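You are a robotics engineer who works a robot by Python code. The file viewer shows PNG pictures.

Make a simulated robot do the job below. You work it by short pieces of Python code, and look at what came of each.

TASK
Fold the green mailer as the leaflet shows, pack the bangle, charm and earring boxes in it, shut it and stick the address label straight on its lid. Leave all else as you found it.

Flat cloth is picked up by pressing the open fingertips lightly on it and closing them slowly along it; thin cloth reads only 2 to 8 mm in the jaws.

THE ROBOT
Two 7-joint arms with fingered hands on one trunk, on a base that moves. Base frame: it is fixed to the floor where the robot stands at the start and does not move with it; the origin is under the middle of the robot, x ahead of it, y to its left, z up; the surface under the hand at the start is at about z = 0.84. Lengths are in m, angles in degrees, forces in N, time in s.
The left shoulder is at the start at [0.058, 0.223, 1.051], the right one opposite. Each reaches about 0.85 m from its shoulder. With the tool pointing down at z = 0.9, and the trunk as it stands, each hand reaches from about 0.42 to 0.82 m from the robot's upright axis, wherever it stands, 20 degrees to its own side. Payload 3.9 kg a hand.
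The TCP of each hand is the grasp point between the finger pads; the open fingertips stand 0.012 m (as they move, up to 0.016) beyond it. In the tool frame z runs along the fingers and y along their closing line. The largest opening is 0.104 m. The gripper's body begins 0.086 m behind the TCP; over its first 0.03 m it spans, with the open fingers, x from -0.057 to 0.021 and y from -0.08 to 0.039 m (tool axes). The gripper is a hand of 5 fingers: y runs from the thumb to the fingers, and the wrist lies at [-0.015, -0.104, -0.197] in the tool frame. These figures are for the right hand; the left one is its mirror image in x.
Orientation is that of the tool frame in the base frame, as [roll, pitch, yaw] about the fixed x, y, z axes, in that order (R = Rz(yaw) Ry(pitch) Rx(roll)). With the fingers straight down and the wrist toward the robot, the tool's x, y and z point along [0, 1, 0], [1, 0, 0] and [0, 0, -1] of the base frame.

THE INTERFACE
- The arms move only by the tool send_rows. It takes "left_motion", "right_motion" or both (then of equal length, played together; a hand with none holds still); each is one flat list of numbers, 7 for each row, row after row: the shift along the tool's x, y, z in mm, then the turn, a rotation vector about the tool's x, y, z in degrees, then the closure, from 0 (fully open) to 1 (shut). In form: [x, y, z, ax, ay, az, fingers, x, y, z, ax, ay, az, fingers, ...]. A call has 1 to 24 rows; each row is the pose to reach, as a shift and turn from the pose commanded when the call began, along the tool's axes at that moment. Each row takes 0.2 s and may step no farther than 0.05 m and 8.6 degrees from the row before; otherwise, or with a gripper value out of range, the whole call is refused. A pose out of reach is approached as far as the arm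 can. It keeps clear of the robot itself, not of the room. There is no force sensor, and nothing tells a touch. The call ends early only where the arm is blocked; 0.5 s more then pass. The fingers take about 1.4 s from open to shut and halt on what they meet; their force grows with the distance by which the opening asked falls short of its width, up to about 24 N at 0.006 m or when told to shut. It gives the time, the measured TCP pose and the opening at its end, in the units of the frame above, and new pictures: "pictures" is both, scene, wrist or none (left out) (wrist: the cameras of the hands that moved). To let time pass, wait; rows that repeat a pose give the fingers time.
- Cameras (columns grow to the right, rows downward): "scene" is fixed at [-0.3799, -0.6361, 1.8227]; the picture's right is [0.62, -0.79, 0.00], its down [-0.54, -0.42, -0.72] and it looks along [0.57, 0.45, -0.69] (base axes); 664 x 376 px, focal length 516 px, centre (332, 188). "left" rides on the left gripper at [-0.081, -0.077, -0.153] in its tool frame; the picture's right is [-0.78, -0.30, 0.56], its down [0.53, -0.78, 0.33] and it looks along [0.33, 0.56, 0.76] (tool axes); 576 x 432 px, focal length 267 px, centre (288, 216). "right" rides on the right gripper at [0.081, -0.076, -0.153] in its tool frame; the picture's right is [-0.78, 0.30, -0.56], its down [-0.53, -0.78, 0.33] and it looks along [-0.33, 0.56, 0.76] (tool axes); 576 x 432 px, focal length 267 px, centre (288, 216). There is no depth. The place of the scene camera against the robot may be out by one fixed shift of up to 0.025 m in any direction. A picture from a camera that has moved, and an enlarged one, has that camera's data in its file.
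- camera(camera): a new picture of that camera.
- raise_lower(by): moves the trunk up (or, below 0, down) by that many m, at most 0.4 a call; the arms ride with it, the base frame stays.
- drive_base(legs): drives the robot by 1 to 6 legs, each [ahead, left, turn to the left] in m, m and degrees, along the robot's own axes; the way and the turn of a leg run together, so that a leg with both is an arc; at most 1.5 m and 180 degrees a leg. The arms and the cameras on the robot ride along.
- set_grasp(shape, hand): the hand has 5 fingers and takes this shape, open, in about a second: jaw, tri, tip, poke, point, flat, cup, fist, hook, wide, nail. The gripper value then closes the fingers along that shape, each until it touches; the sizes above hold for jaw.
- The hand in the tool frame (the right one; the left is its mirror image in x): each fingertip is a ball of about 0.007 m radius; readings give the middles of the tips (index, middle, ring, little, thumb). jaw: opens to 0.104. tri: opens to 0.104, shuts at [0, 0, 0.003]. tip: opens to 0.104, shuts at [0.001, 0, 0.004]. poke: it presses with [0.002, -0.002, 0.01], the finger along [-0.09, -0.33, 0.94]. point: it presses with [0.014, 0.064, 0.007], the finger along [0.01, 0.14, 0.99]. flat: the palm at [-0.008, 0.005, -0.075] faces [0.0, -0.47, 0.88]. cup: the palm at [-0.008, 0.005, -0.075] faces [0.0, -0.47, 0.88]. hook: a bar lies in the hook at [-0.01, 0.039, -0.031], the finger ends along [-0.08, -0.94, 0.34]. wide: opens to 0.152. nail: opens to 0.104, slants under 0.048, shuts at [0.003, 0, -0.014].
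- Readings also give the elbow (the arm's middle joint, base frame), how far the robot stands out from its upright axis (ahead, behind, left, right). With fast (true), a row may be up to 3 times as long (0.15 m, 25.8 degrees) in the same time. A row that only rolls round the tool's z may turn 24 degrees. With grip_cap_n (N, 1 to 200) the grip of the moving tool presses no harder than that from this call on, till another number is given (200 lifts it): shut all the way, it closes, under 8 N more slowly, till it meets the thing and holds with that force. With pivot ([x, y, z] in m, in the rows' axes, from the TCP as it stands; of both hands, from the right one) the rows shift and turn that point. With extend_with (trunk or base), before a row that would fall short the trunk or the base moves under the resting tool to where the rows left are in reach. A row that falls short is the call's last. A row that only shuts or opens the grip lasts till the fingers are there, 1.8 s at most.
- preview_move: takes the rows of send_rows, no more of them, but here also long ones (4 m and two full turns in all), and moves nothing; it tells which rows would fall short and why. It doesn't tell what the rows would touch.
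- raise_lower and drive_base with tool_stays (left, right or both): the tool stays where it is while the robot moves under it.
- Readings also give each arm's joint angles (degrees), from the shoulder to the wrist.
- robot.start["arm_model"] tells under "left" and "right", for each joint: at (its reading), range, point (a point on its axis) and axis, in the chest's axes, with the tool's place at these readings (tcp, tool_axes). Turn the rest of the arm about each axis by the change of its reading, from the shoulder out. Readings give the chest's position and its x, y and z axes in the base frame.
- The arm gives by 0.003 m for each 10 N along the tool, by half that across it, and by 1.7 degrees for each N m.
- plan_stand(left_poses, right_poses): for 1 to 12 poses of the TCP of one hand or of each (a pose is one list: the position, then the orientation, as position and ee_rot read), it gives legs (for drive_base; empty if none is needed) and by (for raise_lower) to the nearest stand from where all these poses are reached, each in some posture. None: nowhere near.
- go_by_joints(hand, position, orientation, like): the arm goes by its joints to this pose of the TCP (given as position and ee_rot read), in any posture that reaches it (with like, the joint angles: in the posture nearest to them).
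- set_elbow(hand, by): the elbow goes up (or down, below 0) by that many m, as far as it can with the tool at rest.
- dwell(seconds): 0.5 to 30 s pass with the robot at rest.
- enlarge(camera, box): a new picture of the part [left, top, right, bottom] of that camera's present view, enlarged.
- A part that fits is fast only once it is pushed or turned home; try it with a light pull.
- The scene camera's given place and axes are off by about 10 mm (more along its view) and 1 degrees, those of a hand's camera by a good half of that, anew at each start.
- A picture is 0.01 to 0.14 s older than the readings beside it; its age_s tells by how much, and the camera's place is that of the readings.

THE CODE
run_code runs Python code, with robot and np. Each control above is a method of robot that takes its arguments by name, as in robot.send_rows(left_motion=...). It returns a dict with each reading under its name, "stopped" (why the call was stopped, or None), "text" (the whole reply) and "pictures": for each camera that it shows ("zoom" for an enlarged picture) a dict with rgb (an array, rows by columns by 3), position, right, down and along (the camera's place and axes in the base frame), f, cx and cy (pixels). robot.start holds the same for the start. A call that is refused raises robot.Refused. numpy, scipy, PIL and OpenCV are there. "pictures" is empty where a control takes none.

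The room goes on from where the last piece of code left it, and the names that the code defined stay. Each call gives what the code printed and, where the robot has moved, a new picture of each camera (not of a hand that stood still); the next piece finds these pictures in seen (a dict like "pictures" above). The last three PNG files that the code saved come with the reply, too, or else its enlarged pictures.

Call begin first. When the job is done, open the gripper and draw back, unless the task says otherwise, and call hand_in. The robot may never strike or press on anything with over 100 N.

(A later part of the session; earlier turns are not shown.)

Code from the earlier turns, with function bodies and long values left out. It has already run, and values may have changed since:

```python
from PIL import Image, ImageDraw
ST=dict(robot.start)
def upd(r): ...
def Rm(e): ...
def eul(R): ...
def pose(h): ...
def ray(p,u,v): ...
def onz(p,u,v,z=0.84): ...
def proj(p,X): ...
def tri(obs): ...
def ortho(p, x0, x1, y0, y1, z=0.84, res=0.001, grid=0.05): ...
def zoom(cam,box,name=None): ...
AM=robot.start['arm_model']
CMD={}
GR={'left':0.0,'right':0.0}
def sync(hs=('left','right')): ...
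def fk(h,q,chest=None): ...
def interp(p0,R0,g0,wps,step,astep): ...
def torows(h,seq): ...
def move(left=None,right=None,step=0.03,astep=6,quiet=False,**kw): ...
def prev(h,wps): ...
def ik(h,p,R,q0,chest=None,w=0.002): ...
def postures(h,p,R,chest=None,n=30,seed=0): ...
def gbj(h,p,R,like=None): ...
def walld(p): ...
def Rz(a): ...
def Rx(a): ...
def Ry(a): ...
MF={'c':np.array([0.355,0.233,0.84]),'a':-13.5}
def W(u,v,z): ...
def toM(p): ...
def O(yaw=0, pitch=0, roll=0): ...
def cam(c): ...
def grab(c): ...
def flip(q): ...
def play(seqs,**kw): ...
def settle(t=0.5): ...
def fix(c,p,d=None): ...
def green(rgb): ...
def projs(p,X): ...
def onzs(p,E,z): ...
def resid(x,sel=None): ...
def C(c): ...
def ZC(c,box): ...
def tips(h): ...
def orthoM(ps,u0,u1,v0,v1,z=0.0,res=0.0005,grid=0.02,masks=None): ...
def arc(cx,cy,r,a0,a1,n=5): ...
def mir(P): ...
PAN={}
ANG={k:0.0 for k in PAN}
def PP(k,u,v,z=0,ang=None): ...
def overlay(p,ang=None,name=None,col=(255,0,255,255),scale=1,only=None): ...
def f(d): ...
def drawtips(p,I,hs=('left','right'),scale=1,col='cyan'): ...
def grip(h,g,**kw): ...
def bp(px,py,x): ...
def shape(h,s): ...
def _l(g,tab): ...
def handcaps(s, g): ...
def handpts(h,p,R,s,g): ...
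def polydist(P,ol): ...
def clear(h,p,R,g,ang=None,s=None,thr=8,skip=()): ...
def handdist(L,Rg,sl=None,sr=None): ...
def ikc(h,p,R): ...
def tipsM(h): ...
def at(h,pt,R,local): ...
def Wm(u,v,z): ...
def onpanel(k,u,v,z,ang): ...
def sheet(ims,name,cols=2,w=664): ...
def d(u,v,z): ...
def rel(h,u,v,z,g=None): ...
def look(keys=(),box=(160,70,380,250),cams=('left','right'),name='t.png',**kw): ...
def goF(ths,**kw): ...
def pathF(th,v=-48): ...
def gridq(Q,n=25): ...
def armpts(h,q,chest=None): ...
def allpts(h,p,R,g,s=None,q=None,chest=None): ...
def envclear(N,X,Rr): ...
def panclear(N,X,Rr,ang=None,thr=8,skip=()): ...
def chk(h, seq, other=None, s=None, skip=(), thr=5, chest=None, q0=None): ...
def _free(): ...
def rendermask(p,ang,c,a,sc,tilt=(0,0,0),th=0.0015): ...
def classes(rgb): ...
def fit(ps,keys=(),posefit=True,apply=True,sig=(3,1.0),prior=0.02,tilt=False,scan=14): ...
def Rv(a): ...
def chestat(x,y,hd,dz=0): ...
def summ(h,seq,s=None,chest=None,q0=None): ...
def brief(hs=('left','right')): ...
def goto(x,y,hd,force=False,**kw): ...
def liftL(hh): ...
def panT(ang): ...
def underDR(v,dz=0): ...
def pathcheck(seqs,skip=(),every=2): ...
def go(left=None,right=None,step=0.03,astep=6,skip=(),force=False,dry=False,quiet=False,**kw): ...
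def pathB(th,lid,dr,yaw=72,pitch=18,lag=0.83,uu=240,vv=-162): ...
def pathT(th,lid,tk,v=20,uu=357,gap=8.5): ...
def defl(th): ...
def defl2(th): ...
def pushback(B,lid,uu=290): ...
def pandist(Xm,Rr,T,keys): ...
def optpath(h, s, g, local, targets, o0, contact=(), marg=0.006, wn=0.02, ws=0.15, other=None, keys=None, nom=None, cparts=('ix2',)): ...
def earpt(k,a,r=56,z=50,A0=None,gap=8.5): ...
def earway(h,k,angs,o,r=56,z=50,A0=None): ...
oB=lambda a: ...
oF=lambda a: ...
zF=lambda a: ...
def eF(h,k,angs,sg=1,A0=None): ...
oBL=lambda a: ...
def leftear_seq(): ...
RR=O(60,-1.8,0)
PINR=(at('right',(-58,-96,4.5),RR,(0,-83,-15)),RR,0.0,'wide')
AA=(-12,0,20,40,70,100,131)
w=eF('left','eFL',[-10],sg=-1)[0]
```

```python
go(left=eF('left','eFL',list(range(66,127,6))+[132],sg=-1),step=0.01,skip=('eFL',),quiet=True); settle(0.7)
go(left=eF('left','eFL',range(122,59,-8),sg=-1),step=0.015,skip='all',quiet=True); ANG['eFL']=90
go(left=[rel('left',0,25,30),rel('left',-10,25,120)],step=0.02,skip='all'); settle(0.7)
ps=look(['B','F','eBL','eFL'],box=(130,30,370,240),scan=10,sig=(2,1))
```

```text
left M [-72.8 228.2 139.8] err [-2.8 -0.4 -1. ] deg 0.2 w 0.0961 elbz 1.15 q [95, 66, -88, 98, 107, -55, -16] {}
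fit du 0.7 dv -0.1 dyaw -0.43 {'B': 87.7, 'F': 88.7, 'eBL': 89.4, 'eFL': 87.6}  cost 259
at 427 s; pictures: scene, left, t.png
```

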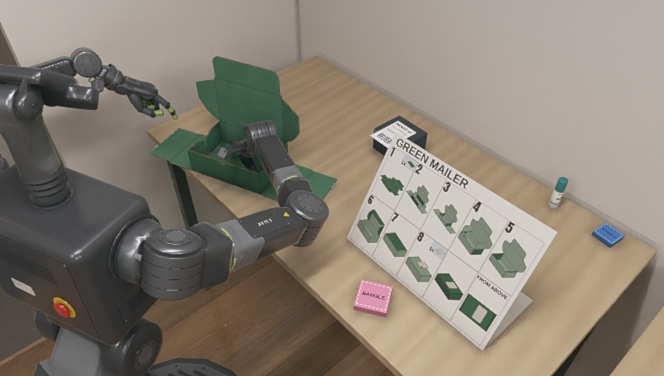

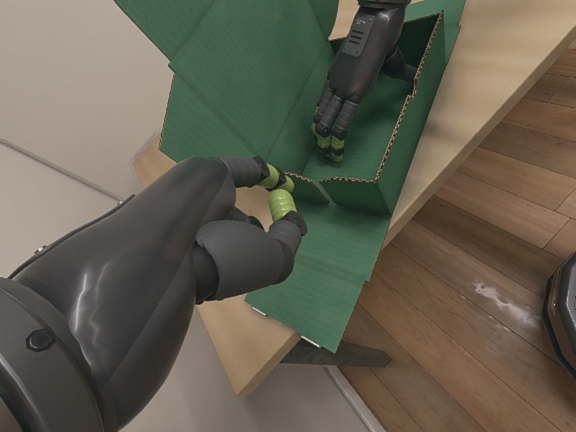

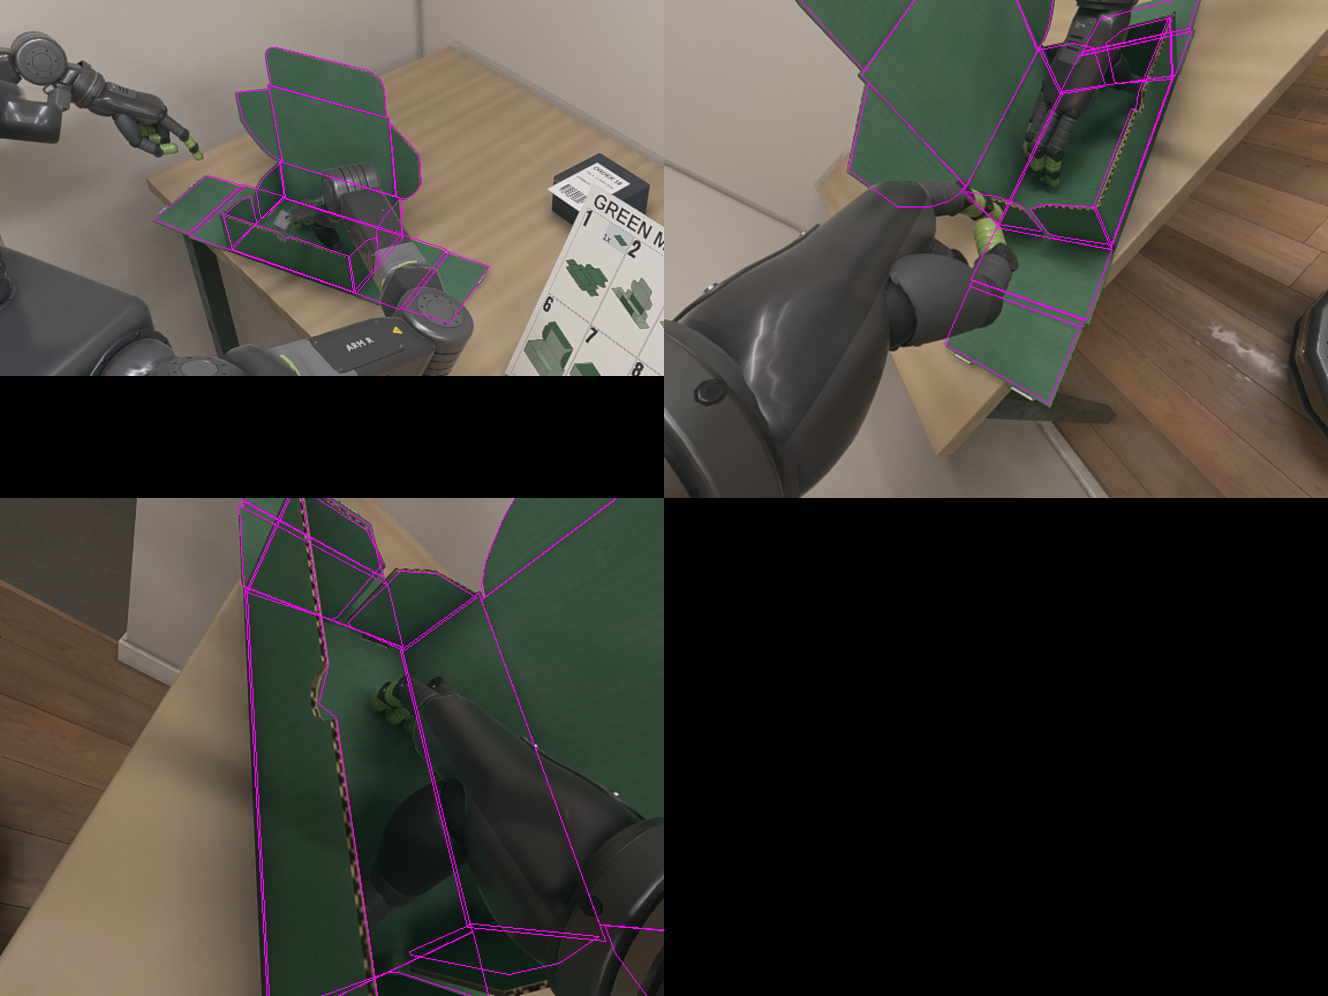

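```python
def sidestate(sd,S,T,I,A0=None): return dict(A0 or ANG,**{'S'+sd:S,'T'+sd:T,'I'+sd:I})
def rodpath(h,sd,S,T,I,rI=45,uu=-50,o=(-18,50,0),gap=9):
    sg=1 if sd=='L' else -1; A=sidestate(sd,S,T,I)
    pt=onpanel('I'+sd,uu,sg*(207+rI),-gap,A); R=O(*o)
    return at(h,pt,R,(-14,63,0)),R,0.0,A
SEQ=[(0,0,0),(15,5,4),(35,12,9),(60,12,9),(90,12,9),(90,25,22),(90,40,37),(90,52,52)]
RR=O(50,-1.5,0); PINR=(at('right',(-57,-98,4.5),RR,(0,-69,-3)),RR,0.2,'wide')
ch=chestat(-0.29,0.09,12)
chk('right',[('pin',PINR[0],RR,0.2,sidestate('L',90,52,52))],s='wide',skip=('base',),thr=15,chest=ch)
for o in ((-18,50,0),(-12,62,0)):
    print(o); chk('left',[(s,*rodpath('left','L',*s,o=o)) for s in SEQ],thr=8,chest=ch,other=PINR,q0=[70,40,-95,110,30,-60,60])
```

```text
pin [-13, -45, 0] {'F': ('th2', 11, 'in'), 'B': ('f42', 5, 'in'), 'eFR': ('th2', 12, 'in')} {'table': (-5, 'f22')} other (187, 'palm', 'ix2') q [75, 5, -67, 40, 75, -56, -22] 
(-18, 50, 0)
(0, 0, 0) [-84, 278, -57] {'IL': ('ix1', -9, 'in')} {'table': (11, 'ix2')} other (240, 'ix2', 'ix2') q [13, 39, -17, 79, -23, 13, 62] 
(15, 5, 4) [-84, 274, -15] {'IL': ('ix1', -9, 'in')} {} other (238, 'ix2', 'ix1') q [14, 45, -20, 87, -20, 6, 66] 
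(35, 12, 9) [-84, 249, 35] {'IL': ('ix1', -2, 'out')} {} other (218, 'ix2', 'ix0') q [18, 51, -26, 97, -16, -4, 68] 
(60, 12, 9) [-84, 204, 70] {'IL': ('ix2', 1, 'out')} {} other (186, 'ix2', 'ix0') q [25, 52, -33, 104, -12, -15, 67] 
(90, 12, 9) [-84, 137, 83] {'IL': ('ix2', 1, 'out')} {} other (127, 'ix2', 'palm') q [30, 45, -39, 108, -12, -25, 63] 
(90, 25, 22) [-84, 117, 74] {'IL': ('ix2', 1, 'out')} {} other (106, 'ix2', 'palm') q [29, 42, -40, 108, -15, -27, 62] 
(90, 40, 37) [-84, 100, 55] {'IL': ('ix2', 1, 'out')} {} other (87, 'ix2', 'palm') q [27, 38, -39, 106, -19, -26, 62] 
(90, 52, 52) [-84, 95, 33] {'F': ('f20', 2, 'out'), 'eFL': ('f20', 5, 'in'), 'SL': ('f30', 5, 'out'), 'IL': ('ix2', 1, 'out')} {} other (80, 'ix2', 'ix0') q [25, 35, -38, 103, -23, -23, 62] 
(-12, 62, 0)
(0, 0, 0) [-76, 272, -65] {'IL': ('ix1', -7, 'out')} {'table': (11, 'ix2')} other (240, 'ix2', 'ix2') q [39, 50, -76, 72, -98, -48, 165] 
(15, 5, 4) [-76, 268, -23] {'IL': ('ix1', -5, 'out')} {} other (238, 'ix2', 'ix1') q [40, 55, -73, 81, -92, -44, 159] 
(35, 12, 9) [-76, 243, 27] {'IL': ('ix1', -1, 'out')} {} other (218, 'ix2', 'ix0') q [42, 58, -71, 92, -81, -40, 146] 
(60, 12, 9) [-76, 198, 63] {'IL': ('ix2', 1, 'out')} {} other (186, 'ix2', 'ix0') q [45, 57, -71, 100, -67, -41, 130] 
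(90, 12, 9) [-76, 131, 75] {'IL': ('ix2', 0, 'out')} {} other (127, 'ix2', 'palm') q [48, 50, -73, 103, -57, -45, 116] 
(90, 25, 22) [-76, 111, 67] {'IL': ('ix2', 1, 'out')} {} other (106, 'ix2', 'palm') q [47, 46, -74, 102, -58, -47, 114] 
(90, 40, 37) [-76, 94, 47] {'F': ('f20', 4, 'out'), 'eFL': ('f20', 7, 'in'), 'IL': ('ix2', 1, 'out')} {} other (87, 'ix2', 'palm') q [46, 43, -75, 99, -60, -48, 115] 
(90, 52, 52) [-76, 89, 25] {'F': ('th2', 2, 'out'), 'eFL': ('f30', 7, 'out'), 'SL': ('f30', 7, 'in'), 'IL': ('ix2', 1, 'out')} {} other (80, 'ix2', 'ix0') q [45, 41, -75, 96, -64, -49, 118]
at 427 s; pictures: none, as the robot has not moved
```

```python
def oS(S,T): 
    t=S+T-12 if S>=35 else S
    return (np.interp(t,[10,90],[-18,-30]),np.interp(t,[10,60,90,130],[48,30,15,0]),np.interp(t,[10,60,100],[0,-10,-5]))
def rod(sd,S,T,I,h='left',rI=None):
    o=np.array(oS(S,T))*([1,1,1] if sd=='L' else [-1,1,-1])
    return rodpath(h,sd,S,T,I,rI=rI or np.interp(S,[30,90],[45,52]),uu=np.interp(S,[15,70],[-53,-45]),o=o,gap=np.interp(S,[0,20,45],[16,15,9]))
for b in ((-0.29,0.09,12),(-0.23,0.10,12)):
    ch=chestat(*b); chk('left',[(s,*rod('L',*s)) for s in SEQ],thr=8,chest=ch,other=PINR,q0=[85,60,-95,100,50,-35,30])
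```

```text
(0, 0, 0) [-89, 278, -63] {'IL': ('ix1', -6, 'out')} {'table': (14, 'ix2')} other (241, 'ix2', 'ix2') q [46, 59, -81, 80, -95, -31, 167] 
(15, 5, 4) [-90, 278, -18] {'IL': ('ix1', -4, 'out')} {} other (241, 'ix2', 'ix1') q [50, 64, -79, 88, -91, -24, 165] 
(35, 12, 9) [-90, 256, 41] {'IL': ('ix1', 0, 'out')} {} other (220, 'ix2', 'ix0') q [59, 68, -78, 95, -86, -5, 166] 
(60, 12, 9) [-89, 214, 88] {'IL': ('ix2', 0, 'out')} {} other (186, 'ix2', 'ix0') q [71, 66, -79, 96, -84, 14, 172] 
(90, 12, 9) [-90, 151, 120] {'IL': ('ix2', 1, 'out')} {} other (125, 'ix2', 'palm') q [128, 42, -146, 96, -50, 6, 172] 
(90, 25, 22) [-92, 129, 115] {'IL': ('ix2', 0, 'out')} {} other (101, 'ix2', 'palm') q [128, 36, -147, 94, -46, 10, 172] IKERR 6
(90, 40, 37) [-92, 111, 98] {'IL': ('ix2', 0, 'out')} {} other (79, 'ix2', 'palm') q [126, 31, -147, 90, -42, 15, 172] IKERR 8
(90, 52, 52) [-93, 106, 78] {'IL': ('ix2', 1, 'out')} {} other (71, 'ix2', 'ix0') q [123, 27, -147, 86, -40, 18, 172] IKERR 8
(0, 0, 0) [-89, 278, -63] {'IL': ('ix1', -6, 'out')} {'table': (14, 'ix2')} other (241, 'ix2', 'ix2') q [39, 66, -79, 92, -91, -36, 160] 
(15, 5, 4) [-90, 278, -18] {'IL': ('ix1', -4, 'out')} {} other (241, 'ix2', 'ix1') q [42, 72, -77, 99, -86, -29, 158] 
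(35, 12, 9) [-90, 256, 41] {'IL': ('ix1', 0, 'out')} {} other (220, 'ix2', 'ix0') q [53, 77, -77, 107, -72, -10, 151] 
(60, 12, 9) [-89, 214, 88] {'IL': ('ix2', 0, 'out')} {} other (186, 'ix2', 'ix0') q [111, 72, -130, 109, -53, -2, 150] 
(90, 12, 9) [-90, 151, 120] {'IL': ('ix2', 1, 'out')} {} other (125, 'ix2', 'palm') q [131, 52, -147, 107, -56, 8, 172] IKERR 14
(90, 25, 22) [-92, 129, 115] {'IL': ('ix2', 0, 'out')} {} other (101, 'ix2', 'palm') q [131, 45, -147, 104, -51, 11, 172] IKERR 21
(90, 40, 37) [-92, 111, 98] {'IL': ('ix2', 0, 'out')} {} other (79, 'ix2', 'palm') q [129, 39, -147, 101, -46, 15, 172] IKERR 23
(90, 52, 52) [-93, 106, 78] {'IL': ('ix2', 1, 'out')} {} other (71, 'ix2', 'ix0') q [126, 35, -147, 98, -44, 17, 172] IKERR 23
at 427 s; pictures: none, as the robot has not moved
```

```python
def sim(h,wps,chest=None,q0=None,start=None,s=None,show=False):
    q=np.array(ST[h+'_joint angles'] if q0 is None else q0,float); lo,hi=np.array(AM[h]['range']).T
    p0,R0=fk(h,q,chest)[:2]; seq=interp(p0,R0,GR[h],[w[:3] for w in wps],0.035,7); E=0;mar=99;j6=99;dq=0;out={}
    for p,R,g in seq:
        q1,e=ik(h,p,R,q,chest); dq=max(dq,np.abs(q1-q).max()); q=q1; E=max(E,e); mar=min(mar,np.minimum(q-lo,hi-q).min()); j6=min(j6,abs(q[5]))
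        for k,v in envclear(*allpts(h,p,R,g,s,q,chest)).items(): out[k]=min(out.get(k,999),v[0])
        if show: print(np.round(toM(p)*1000).astype(int).tolist(),np.round(q).astype(int).tolist())
    print('err %.0f margin %.0f j6min %.0f dq %.0f'%(E,mar,j6,dq),{k:v for k,v in out.items() if v<(120 if k!='table' else 10)},np.round(q).astype(int).tolist()); return q
def mk(yaw0,yaw1,p0):
    def o(S,T):
        t=S+T-12 if S>=35 else S
        return (np.interp(t,[10,90],[yaw0,yaw1]),np.interp(t,[10,60,90,130],[p0,30,15,0]),np.interp(t,[10,60,100],[0,-10,-5]))
    return o
for b,dz in (((-0.2,0.11,12),0),((-0.28,0.2,8),0),((-0.28,0.2,8),-0.1)):
  for y0,y1 in ((-18,-30),(10,-10)):
    oS=mk(y0,y1,45); w0=rod('L',0,0,0); print(b,dz,y0,y1,end=' ')
    sim('left',[(w0[0]+d(-60,0,160),O(y0,10,0),0),(w0[0]+d(-50,0,-5),w0[1],0)]+[rod('L',*s) for s in SEQ],chest=chestat(*b,dz=dz))
```

```text
(-0.2, 0.11, 12) 0 -18 -30 err 0 margin 0 j6min 5 dq 49 {} [130, 37, -147, 112, 79, -19, 52]
(-0.2, 0.11, 12) 0 10 -10 err 0 margin 5 j6min 46 dq 21 {} [99, 48, -103, 119, 55, -61, 74]
(-0.28, 0.2, 8) 0 -18 -30 err 0 margin 12 j6min 19 dq 26 {'wall': 105} [121, 27, -135, 98, 82, -26, 55]
(-0.28, 0.2, 8) 0 10 -10 err 0 margin 13 j6min 49 dq 17 {'wall': 104} [98, 32, -102, 103, 57, -63, 78]
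(-0.28, 0.2, 8) -0.1 -18 -30 err 0 margin 13 j6min 22 dq 28 {'wall': 105} [120, 34, -115, 97, 91, -46, 41]
(-0.28, 0.2, 8) -0.1 10 -10 err 0 margin 8 j6min 52 dq 18 {'wall': 104} [109, 32, -97, 102, 70, -69, 71]
at 427 s; pictures: none, as the robot has not moved
```

```python
oS=mk(8,-10,45)
go(right=[rel('right',0,0,16)],step=0.008,skip='all',quiet=True); go(right=(PINR[0]+d(0,0,16),RR,0.2),step=0.008,skip=('base',),quiet=True); settle(0.7)
go(right=PINR,step=0.004,skip='all'); settle(); print(tipsM('right'))
chk('left',[(s,*rod('L',*s)) for s in SEQ],thr=8)
w0=rod('L',0,0,0)
go(left=[(w0[0]+d(-50,0,170),O(8,10,0),0),(w0[0]+d(-42,0,60),O(8,35,0),0),(w0[0]+d(-40,0,-6),w0[1],0)],step=0.02)
go(left=(w0[0]+d(0,0,-6),w0[1],0),step=0.01,skip=('IL',)); settle(); print(tipsM('left')[0])
ps=look(None,box=(130,90,290,210))
```

```text
right M [-13.5 -46.    5.9] err [-0.8 -0.8  6.2] deg 1.1 w 0.1238 elbz 1.03 q [69, 22, -71, 80, 64, -59, 4] {}
[[ 24.8   9.2   8.6]
 [ 37.5  -1.3   6.9]
 [ 51.3 -11.2  10.3]
 [ 61.3 -22.4  31.1]
 [-56.9 -97.9   9.5]]
(0, 0, 0) [-99, 260, -61] {'IL': ('ix1', -7, 'out')} {'table': (14, 'ix2')} other (241, 'ix2', 'ix2') q [48, 61, -97, 111, 134, 70, -58] 
(15, 5, 4) [-100, 260, -16] {'IL': ('ix1', -7, 'out')} {} other (230, 'cam', 'cam') q [52, 67, -95, 119, 140, 66, -63] 
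(35, 12, 9) [-100, 237, 43] {'IL': ('ix1', -7, 'out')} {} other (211, 'cam', 'cam') q [61, 74, -92, 128, 156, 54, -72] 
(60, 12, 9) [-99, 196, 88] {'IL': ('ix2', 0, 'out')} {} other (186, 'ix2', 'ix0') q [119, 66, -147, 130, 164, 46, -56] IKERR 8
(90, 12, 9) [-102, 133, 120] {'IL': ('ix2', 1, 'out')} {} other (125, 'ix2', 'palm') q [123, 59, -147, 129, 164, 37, -50] IKERR 56
(90, 25, 22) [-103, 110, 115] {'IL': ('ix2', 0, 'out')} {} other (101, 'ix2', 'palm') q [123, 54, -147, 127, 164, 34, -45] IKERR 69
(90, 40, 37) [-104, 92, 98] {'IL': ('ix2', 0, 'out')} {} other (79, 'ix2', 'palm') q [122, 49, -147, 122, 164, 25, -38] IKERR 77
(90, 52, 52) [-105, 87, 78] {'IL': ('ix2', 1, 'out')} {} other (71, 'ix2', 'ix0') q [121, 45, -147, 115, 164, 15, -33] IKERR 80
left M [-141.2  260.3  -67.7] err [-2.2  0.7 -1.1] deg 0.3 w 0.0961 elbz 1.03 q [56, 62, -114, 115, -48, -80, 127] {}
left M [-97.7 258.6 -67.1] err [ 1.4 -1.  -0.5] deg 0.2 w 0.0961 elbz 1.04 q [58, 59, -110, 110, -44, -75, 127] {}
[-51.2 253.  -22.4]
at 438 s; pictures: scene, right, left, t.png
```

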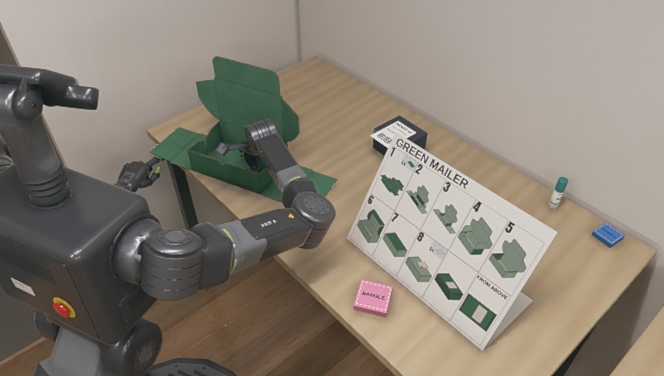

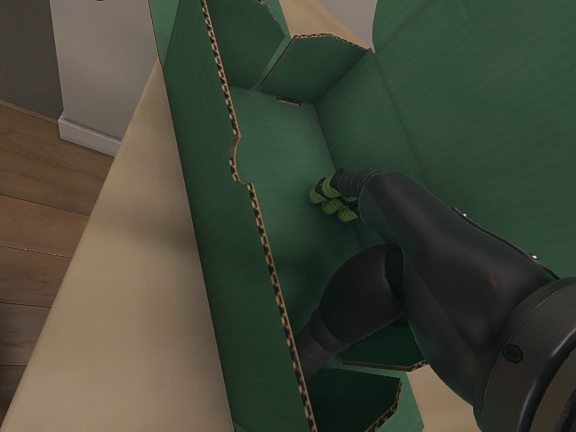

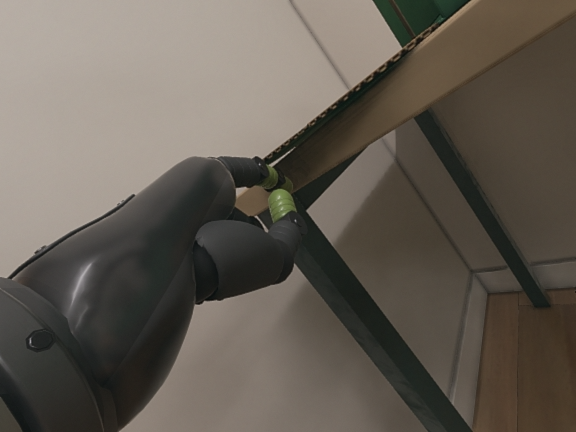

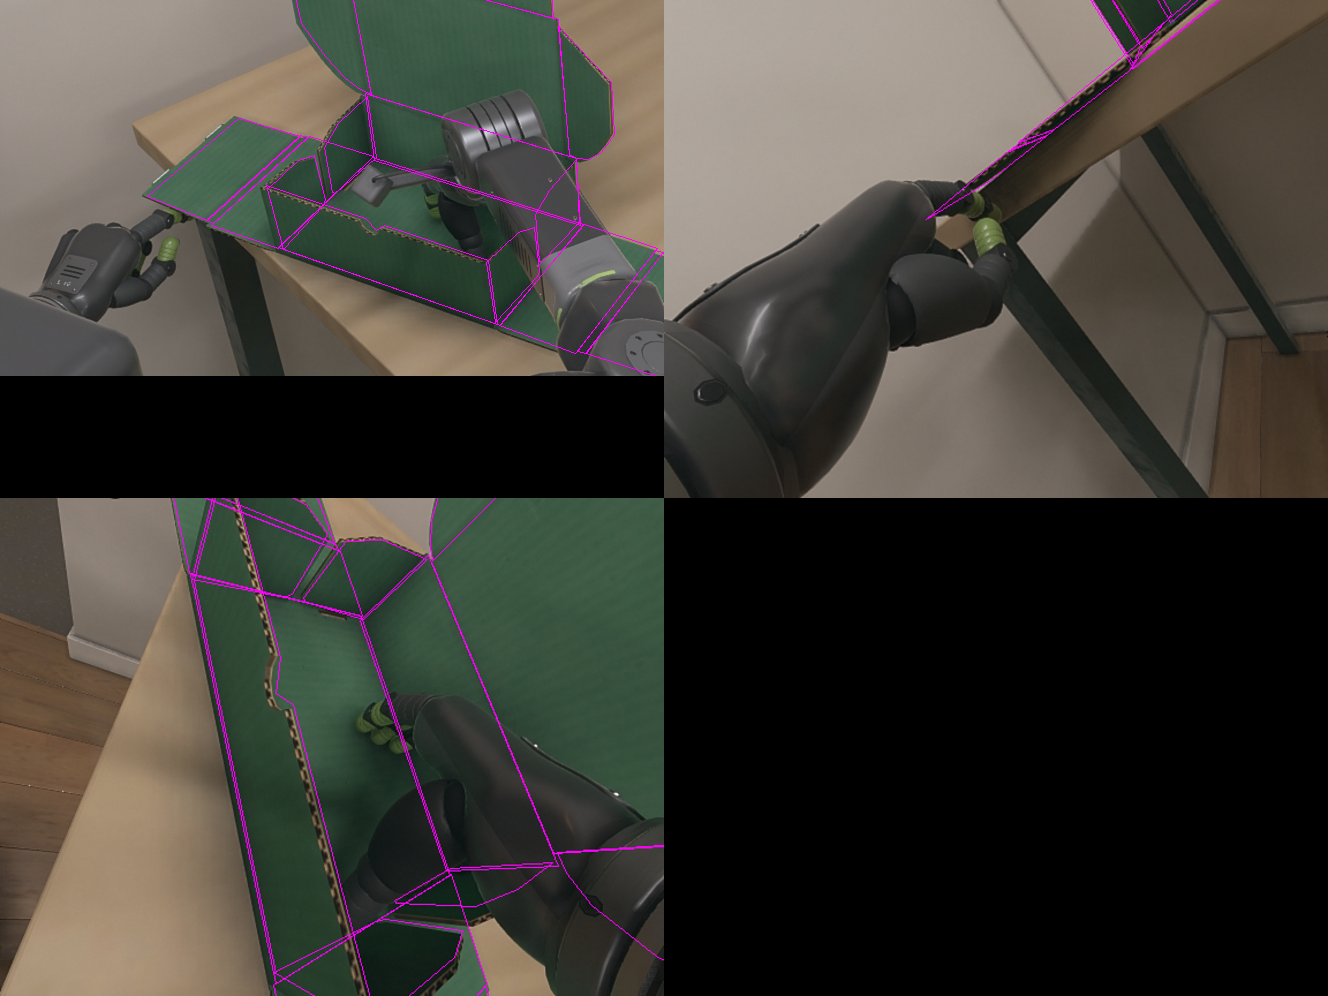

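```python
def dT(S): return np.interp(S,[0,35],[0,12]),np.interp(S,[0,35],[0,9])
go(left=[rod('L',S,*dT(S)) for S in range(0,61,5)],step=0.012,skip='all'); settle()
ANG.update(SL=60,TL=12,IL=9); ps=look(['SL','TL','IL'],box=(120,50,320,210),scan=10,sig=(2,1)); print(ST['left_fingertips'][0])
```

```text
left M [-99.4 194.7  89. ] err [-0.5 -1.   1. ] deg 0.2 w 0.0 elbz 1.13 q [85, 75, -104, 132, 0, -45, 98] {}
fit du -1.3 dv -0.6 dyaw 0.00 {'SL': 61.4, 'TL': 10.0, 'IL': 7.4}  cost 200
[-0.0142, 0.0623, -0.0001]
at 444 s; pictures: scene, left, t.png
```

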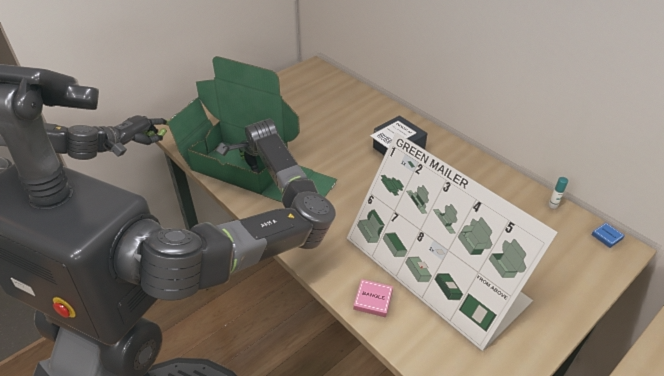

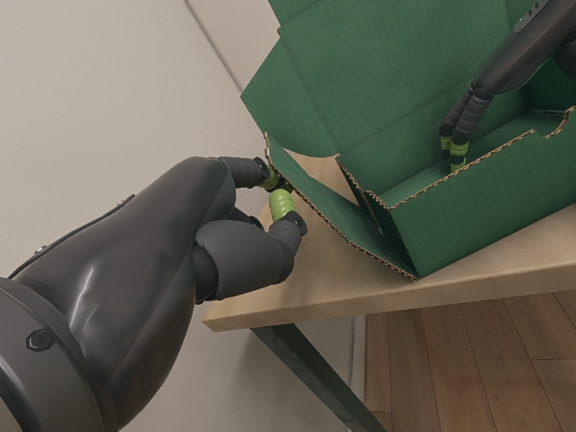

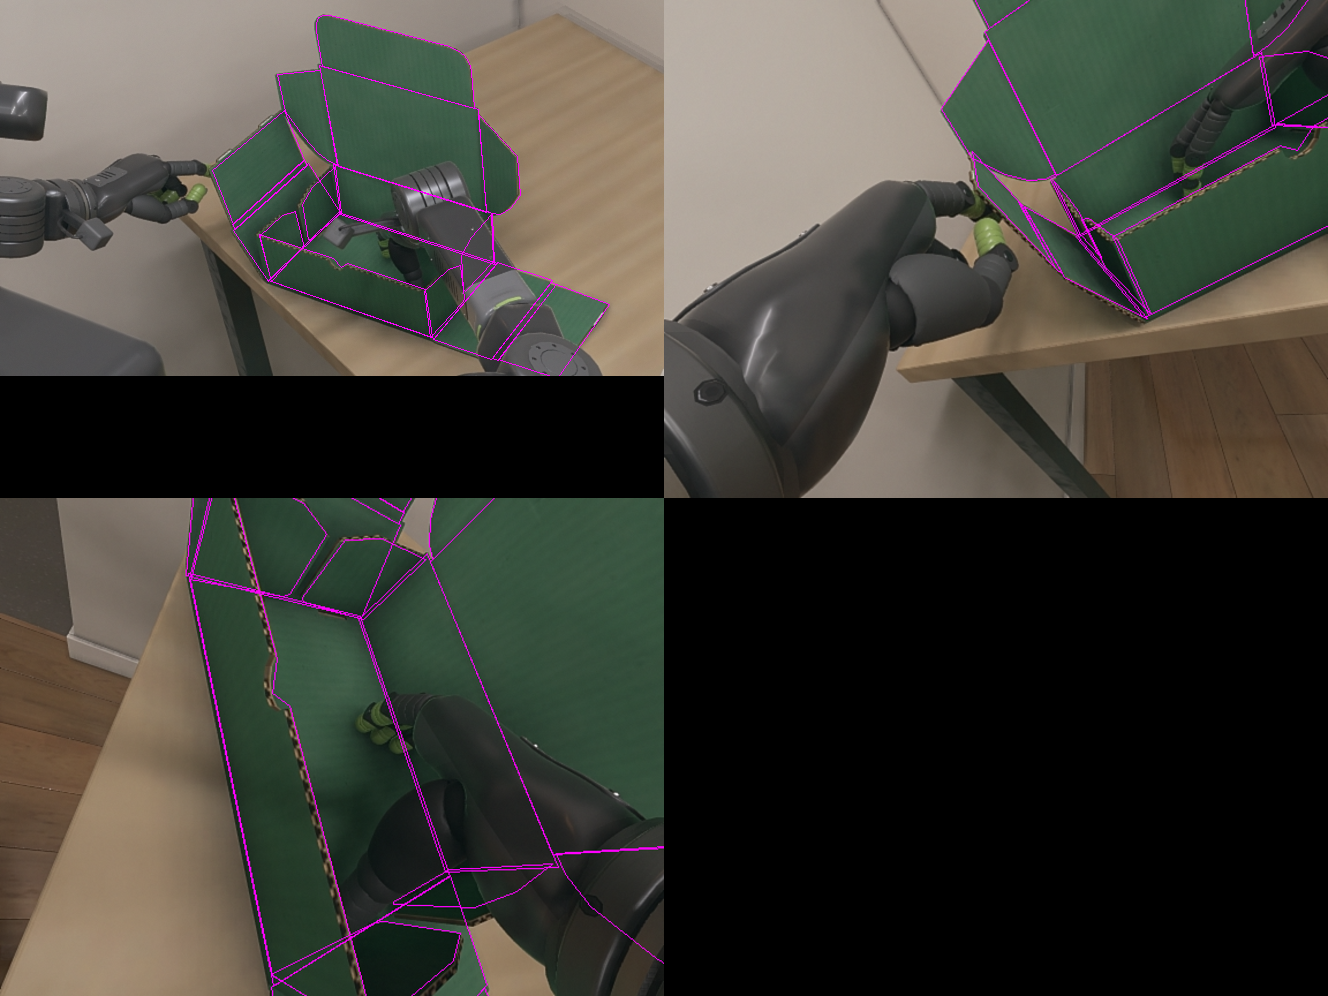

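```python
import inspect
print(brief())
print(MF, ANG)
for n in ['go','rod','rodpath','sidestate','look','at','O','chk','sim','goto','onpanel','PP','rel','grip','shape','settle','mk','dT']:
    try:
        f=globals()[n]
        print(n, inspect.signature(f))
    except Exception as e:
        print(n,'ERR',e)
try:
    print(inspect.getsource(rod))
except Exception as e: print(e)
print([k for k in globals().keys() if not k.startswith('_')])
```

```text
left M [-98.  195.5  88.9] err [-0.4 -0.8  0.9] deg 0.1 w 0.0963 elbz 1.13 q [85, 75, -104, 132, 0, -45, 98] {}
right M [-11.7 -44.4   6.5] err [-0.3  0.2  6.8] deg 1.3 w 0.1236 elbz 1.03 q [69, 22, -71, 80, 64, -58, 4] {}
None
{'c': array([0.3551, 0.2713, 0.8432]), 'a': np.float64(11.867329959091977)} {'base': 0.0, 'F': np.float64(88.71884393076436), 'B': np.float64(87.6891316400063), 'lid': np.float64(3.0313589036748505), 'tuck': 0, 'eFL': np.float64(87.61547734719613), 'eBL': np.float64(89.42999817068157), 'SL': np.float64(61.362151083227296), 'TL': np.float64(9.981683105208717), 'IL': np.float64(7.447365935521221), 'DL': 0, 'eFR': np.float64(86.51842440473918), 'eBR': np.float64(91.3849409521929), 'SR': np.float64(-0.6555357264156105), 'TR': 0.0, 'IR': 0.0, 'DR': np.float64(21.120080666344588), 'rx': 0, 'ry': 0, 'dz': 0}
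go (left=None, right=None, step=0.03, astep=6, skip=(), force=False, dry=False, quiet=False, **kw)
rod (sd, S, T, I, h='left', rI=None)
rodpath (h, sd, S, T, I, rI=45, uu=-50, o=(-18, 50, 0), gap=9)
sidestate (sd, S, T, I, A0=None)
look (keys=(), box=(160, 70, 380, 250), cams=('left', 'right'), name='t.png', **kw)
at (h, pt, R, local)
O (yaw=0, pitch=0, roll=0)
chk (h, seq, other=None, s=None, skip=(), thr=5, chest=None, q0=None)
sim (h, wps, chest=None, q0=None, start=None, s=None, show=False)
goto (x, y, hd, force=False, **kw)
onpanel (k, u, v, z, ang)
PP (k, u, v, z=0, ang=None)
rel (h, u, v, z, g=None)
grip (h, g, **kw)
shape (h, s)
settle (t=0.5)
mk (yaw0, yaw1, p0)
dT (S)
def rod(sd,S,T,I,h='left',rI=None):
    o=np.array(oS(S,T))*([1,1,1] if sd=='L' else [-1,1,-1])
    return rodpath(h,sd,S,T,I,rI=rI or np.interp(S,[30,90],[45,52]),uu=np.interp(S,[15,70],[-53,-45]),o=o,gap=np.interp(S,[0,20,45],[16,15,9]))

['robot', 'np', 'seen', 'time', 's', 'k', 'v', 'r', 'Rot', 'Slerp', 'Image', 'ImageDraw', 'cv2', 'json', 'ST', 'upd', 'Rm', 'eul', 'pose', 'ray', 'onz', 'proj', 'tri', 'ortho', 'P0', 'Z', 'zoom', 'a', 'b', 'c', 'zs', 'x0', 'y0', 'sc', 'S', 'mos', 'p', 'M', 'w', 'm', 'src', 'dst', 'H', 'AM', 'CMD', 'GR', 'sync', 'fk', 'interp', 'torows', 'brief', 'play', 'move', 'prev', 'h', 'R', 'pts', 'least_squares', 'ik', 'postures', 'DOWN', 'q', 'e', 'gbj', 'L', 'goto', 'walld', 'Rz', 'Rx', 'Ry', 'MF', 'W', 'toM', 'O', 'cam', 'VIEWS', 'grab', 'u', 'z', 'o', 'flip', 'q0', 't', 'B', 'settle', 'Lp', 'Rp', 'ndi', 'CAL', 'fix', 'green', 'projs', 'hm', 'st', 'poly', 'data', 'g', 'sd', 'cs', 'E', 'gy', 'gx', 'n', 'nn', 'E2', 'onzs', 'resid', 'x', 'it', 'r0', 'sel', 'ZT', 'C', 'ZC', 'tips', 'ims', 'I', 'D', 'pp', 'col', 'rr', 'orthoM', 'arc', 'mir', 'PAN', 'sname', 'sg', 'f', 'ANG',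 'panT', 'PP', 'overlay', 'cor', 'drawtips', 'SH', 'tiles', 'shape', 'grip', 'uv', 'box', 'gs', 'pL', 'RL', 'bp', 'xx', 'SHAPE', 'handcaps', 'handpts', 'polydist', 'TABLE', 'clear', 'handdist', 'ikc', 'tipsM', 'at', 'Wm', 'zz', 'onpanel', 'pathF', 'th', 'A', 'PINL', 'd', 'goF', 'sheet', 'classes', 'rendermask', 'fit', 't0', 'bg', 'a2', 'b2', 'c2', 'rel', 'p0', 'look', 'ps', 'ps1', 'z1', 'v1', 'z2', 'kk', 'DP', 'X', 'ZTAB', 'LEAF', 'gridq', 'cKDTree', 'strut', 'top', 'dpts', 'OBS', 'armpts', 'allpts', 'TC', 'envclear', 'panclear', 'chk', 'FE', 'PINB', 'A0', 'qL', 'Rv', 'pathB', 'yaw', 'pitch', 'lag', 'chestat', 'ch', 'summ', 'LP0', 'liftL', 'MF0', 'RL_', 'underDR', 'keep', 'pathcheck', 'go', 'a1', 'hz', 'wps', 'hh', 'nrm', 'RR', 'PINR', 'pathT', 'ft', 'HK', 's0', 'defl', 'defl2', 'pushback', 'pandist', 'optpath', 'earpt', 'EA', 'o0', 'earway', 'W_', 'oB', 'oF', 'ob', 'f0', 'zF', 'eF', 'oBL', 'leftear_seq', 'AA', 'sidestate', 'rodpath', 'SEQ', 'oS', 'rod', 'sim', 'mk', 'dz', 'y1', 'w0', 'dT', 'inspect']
at 444 s; pictures: none, as the robot has not moved
```

```python
ims=[]
for c_ in ['scene','left','right']:
    r=robot.camera(camera=c_)
    Image.fromarray(r['pictures'][c_]['rgb']).save(f'{c_}.png')
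z=robot.enlarge(camera='scene',box=[160,70,380,250])
Image.fromarray(z['pictures']['zoom']['rgb']).save('scene.png')
```

```text
at 444 s; pictures: left.png, right.png, scene.png
```

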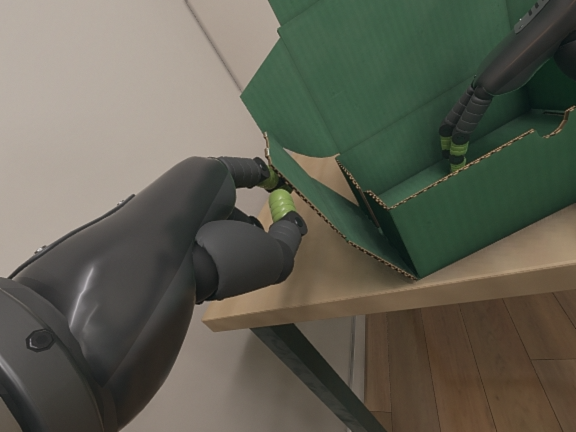

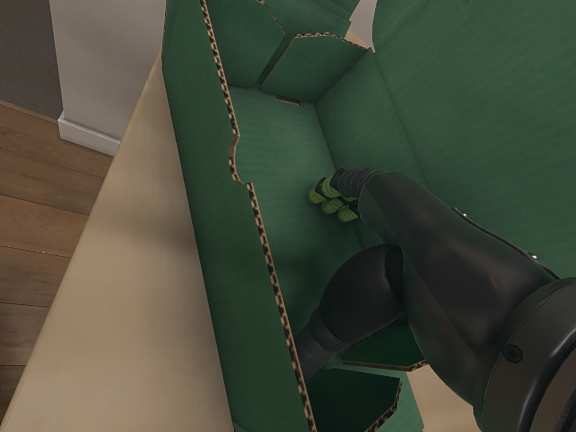

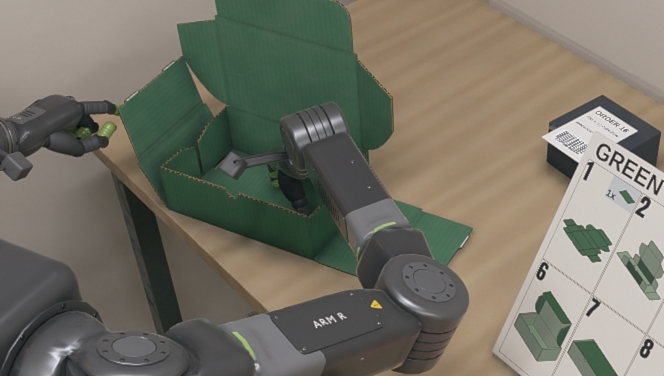

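```python
go(left=[rod('L',S_,12,9) for S_ in (66,72,78,84,89)],step=0.012,skip='all')
ANG.update(SL=88,TL=12,IL=9)
ps=look(['SL','TL','IL'],scan=6)
```

```text
left M [-103.8  134.6  120.1] err [-1.7 -0.9  0.8] deg 0.0 w 0.0 elbz 1.17 q [102, 62, -105, 130, 38, -54, 79] {}
fit du -0.1 dv -0.5 dyaw -0.08 {'SL': 90.9, 'TL': 4.7, 'IL': 12.5}  cost 253
at 446 s; pictures: scene, left, t.png
```

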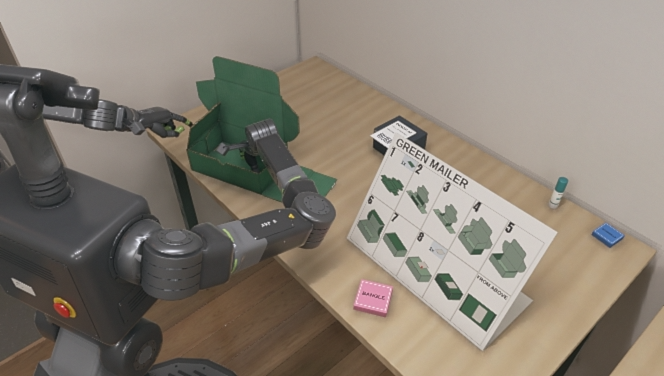

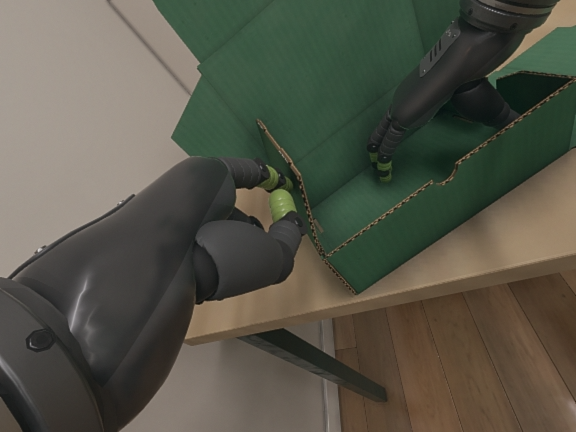

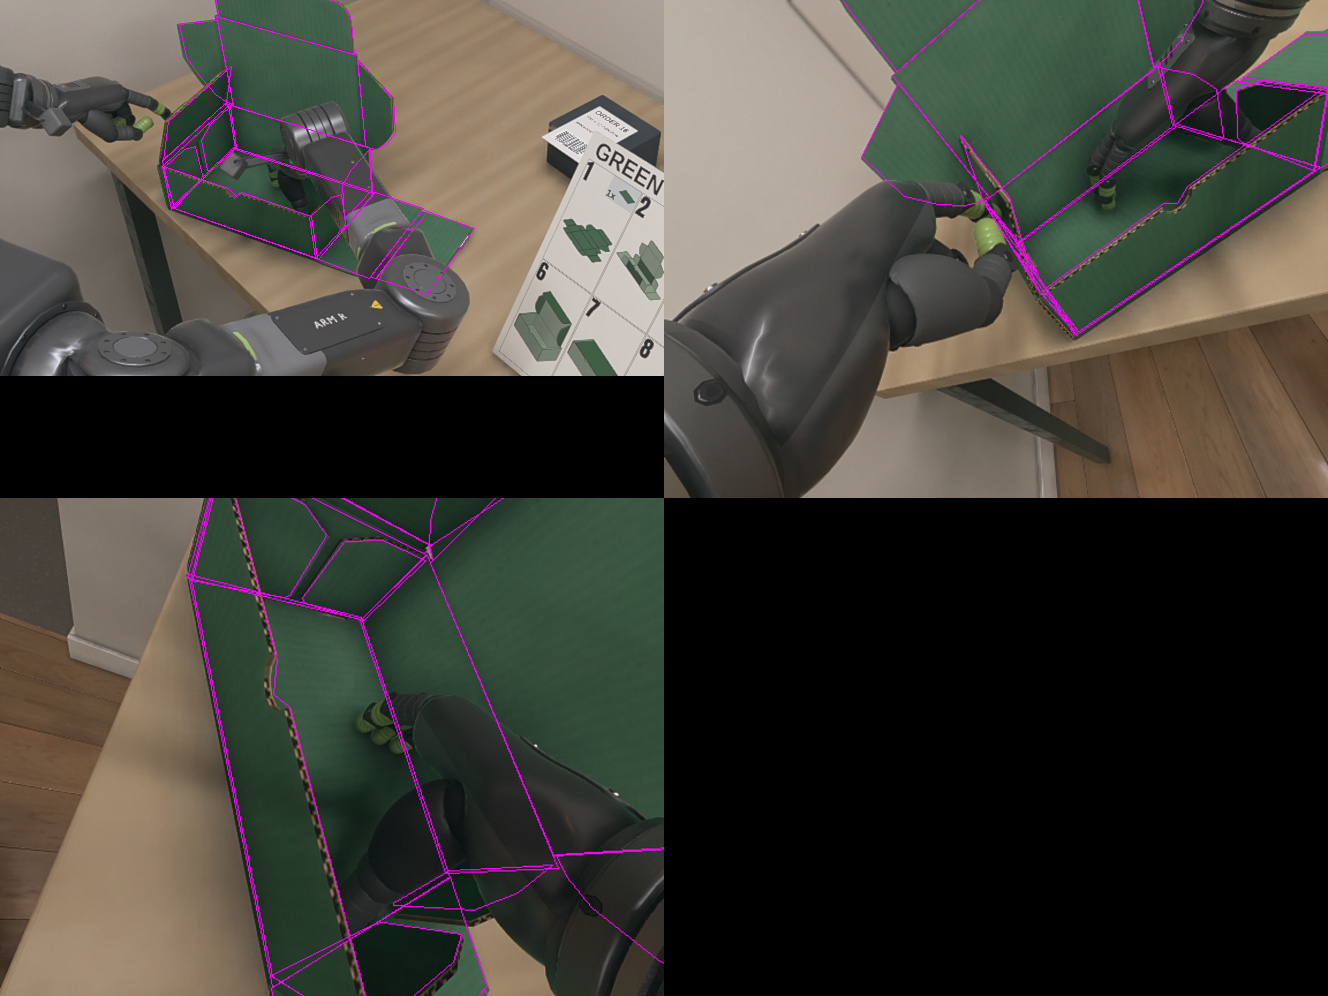

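```python
seq=[('%d %d'%(T_,I_),)+rod('L',90,T_,I_) for T_,I_ in ((18,15),(25,22),(32,30),(40,37),(46,45),(52,52),(58,58),(64,64))]
chk('left',seq,skip=())
for s_ in seq:
    print(s_[0],panclear(*allpts('right',*CMD['right'],GR['right'],q=ST['right_joint angles']),s_[4],thr=40,skip=[k for k in PAN if k not in('IL','TL')]), np.round(onpanel('IL',71,282,0,s_[4])))
print(np.round(onpanel('DL',160,122,0,ANG)),np.round(onpanel('lid',200,110,0,ANG)))
```

```text
18 15 [-103, 122, 119] {'IL': ('ix2', 1, 'out')} {} other (114, 'ix2', 'palm') q [103, 58, -105, 128, 42, -57, 78] 
25 22 [-103, 110, 115] {'IL': ('ix2', 0, 'out')} {} other (101, 'ix2', 'palm') q [103, 55, -105, 127, 46, -59, 78] 
32 30 [-104, 100, 108] {'IL': ('ix2', 0, 'out')} {} other (88, 'ix2', 'palm') q [103, 52, -105, 125, 48, -60, 78] 
40 37 [-104, 92, 98] {'IL': ('ix2', 0, 'out')} {} other (78, 'ix2', 'palm') q [103, 50, -106, 123, 51, -60, 78] 
46 45 [-105, 88, 88] {'IL': ('ix2', 0, 'out')} {} other (73, 'ix2', 'palm') q [102, 48, -106, 121, 53, -60, 77] 
52 52 [-105, 87, 78] {'IL': ('ix2', 1, 'out')} {} other (71, 'ix2', 'ix0') q [102, 47, -106, 119, 55, -60, 76] 
58 58 [-105, 88, 66] {'IL': ('ix2', 1, 'out')} {} other (71, 'ix2', 'ix0') q [100, 47, -107, 119, 53, -59, 76] 
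64 64 [-105, 92, 55] {'F': ('th2', -2, 'in'), 'SL': ('f30', 4, 'in'), 'TL': ('f30', 2, 'out'), 'IL': ('ix2', 1, 'out')} {} other (74, 'ix2', 'ix0') q [99, 47, -108, 119, 51, -58, 77] 
18 15 {} [ 71.  78. 149.]
25 22 {} [ 71.  63. 136.]
32 30 {} [ 71.  51. 120.]
40 37 {} [ 71.  43. 101.]
46 45 {} [71. 40. 82.]
52 52 {'IL': ('ix0', 34, 'in')} [71. 42. 65.]
58 58 {'IL': ('ix0', 34, 'out')} [71. 47. 49.]
64 64 {'IL': ('ix1', 39, 'out')} [71. 55. 35.]
[ 80. 122.  83.] [ 80. 110. 123.]
at 446 s; pictures: none, as the robot has not moved
```

```python
go(left=[rod('L',90,T_,I_) for T_,I_ in ((18,15),(25,22),(32,30))],step=0.01,skip='all')
ANG.update(SL=90,TL=30,IL=32)
ps=look(['SL','TL','IL'],scan=8)
```

```text
left M [-104.9   98.1  108.2] err [-1.  -1.5  0.5] deg 0.4 w 0.0 elbz 1.18 q [103, 52, -104, 125, 48, -60, 79] {}
fit du -0.1 dv 0.4 dyaw -0.13 {'SL': 91.6, 'TL': 23.2, 'IL': 34.5}  cost 270
at 448 s; pictures: scene, left, t.png
```

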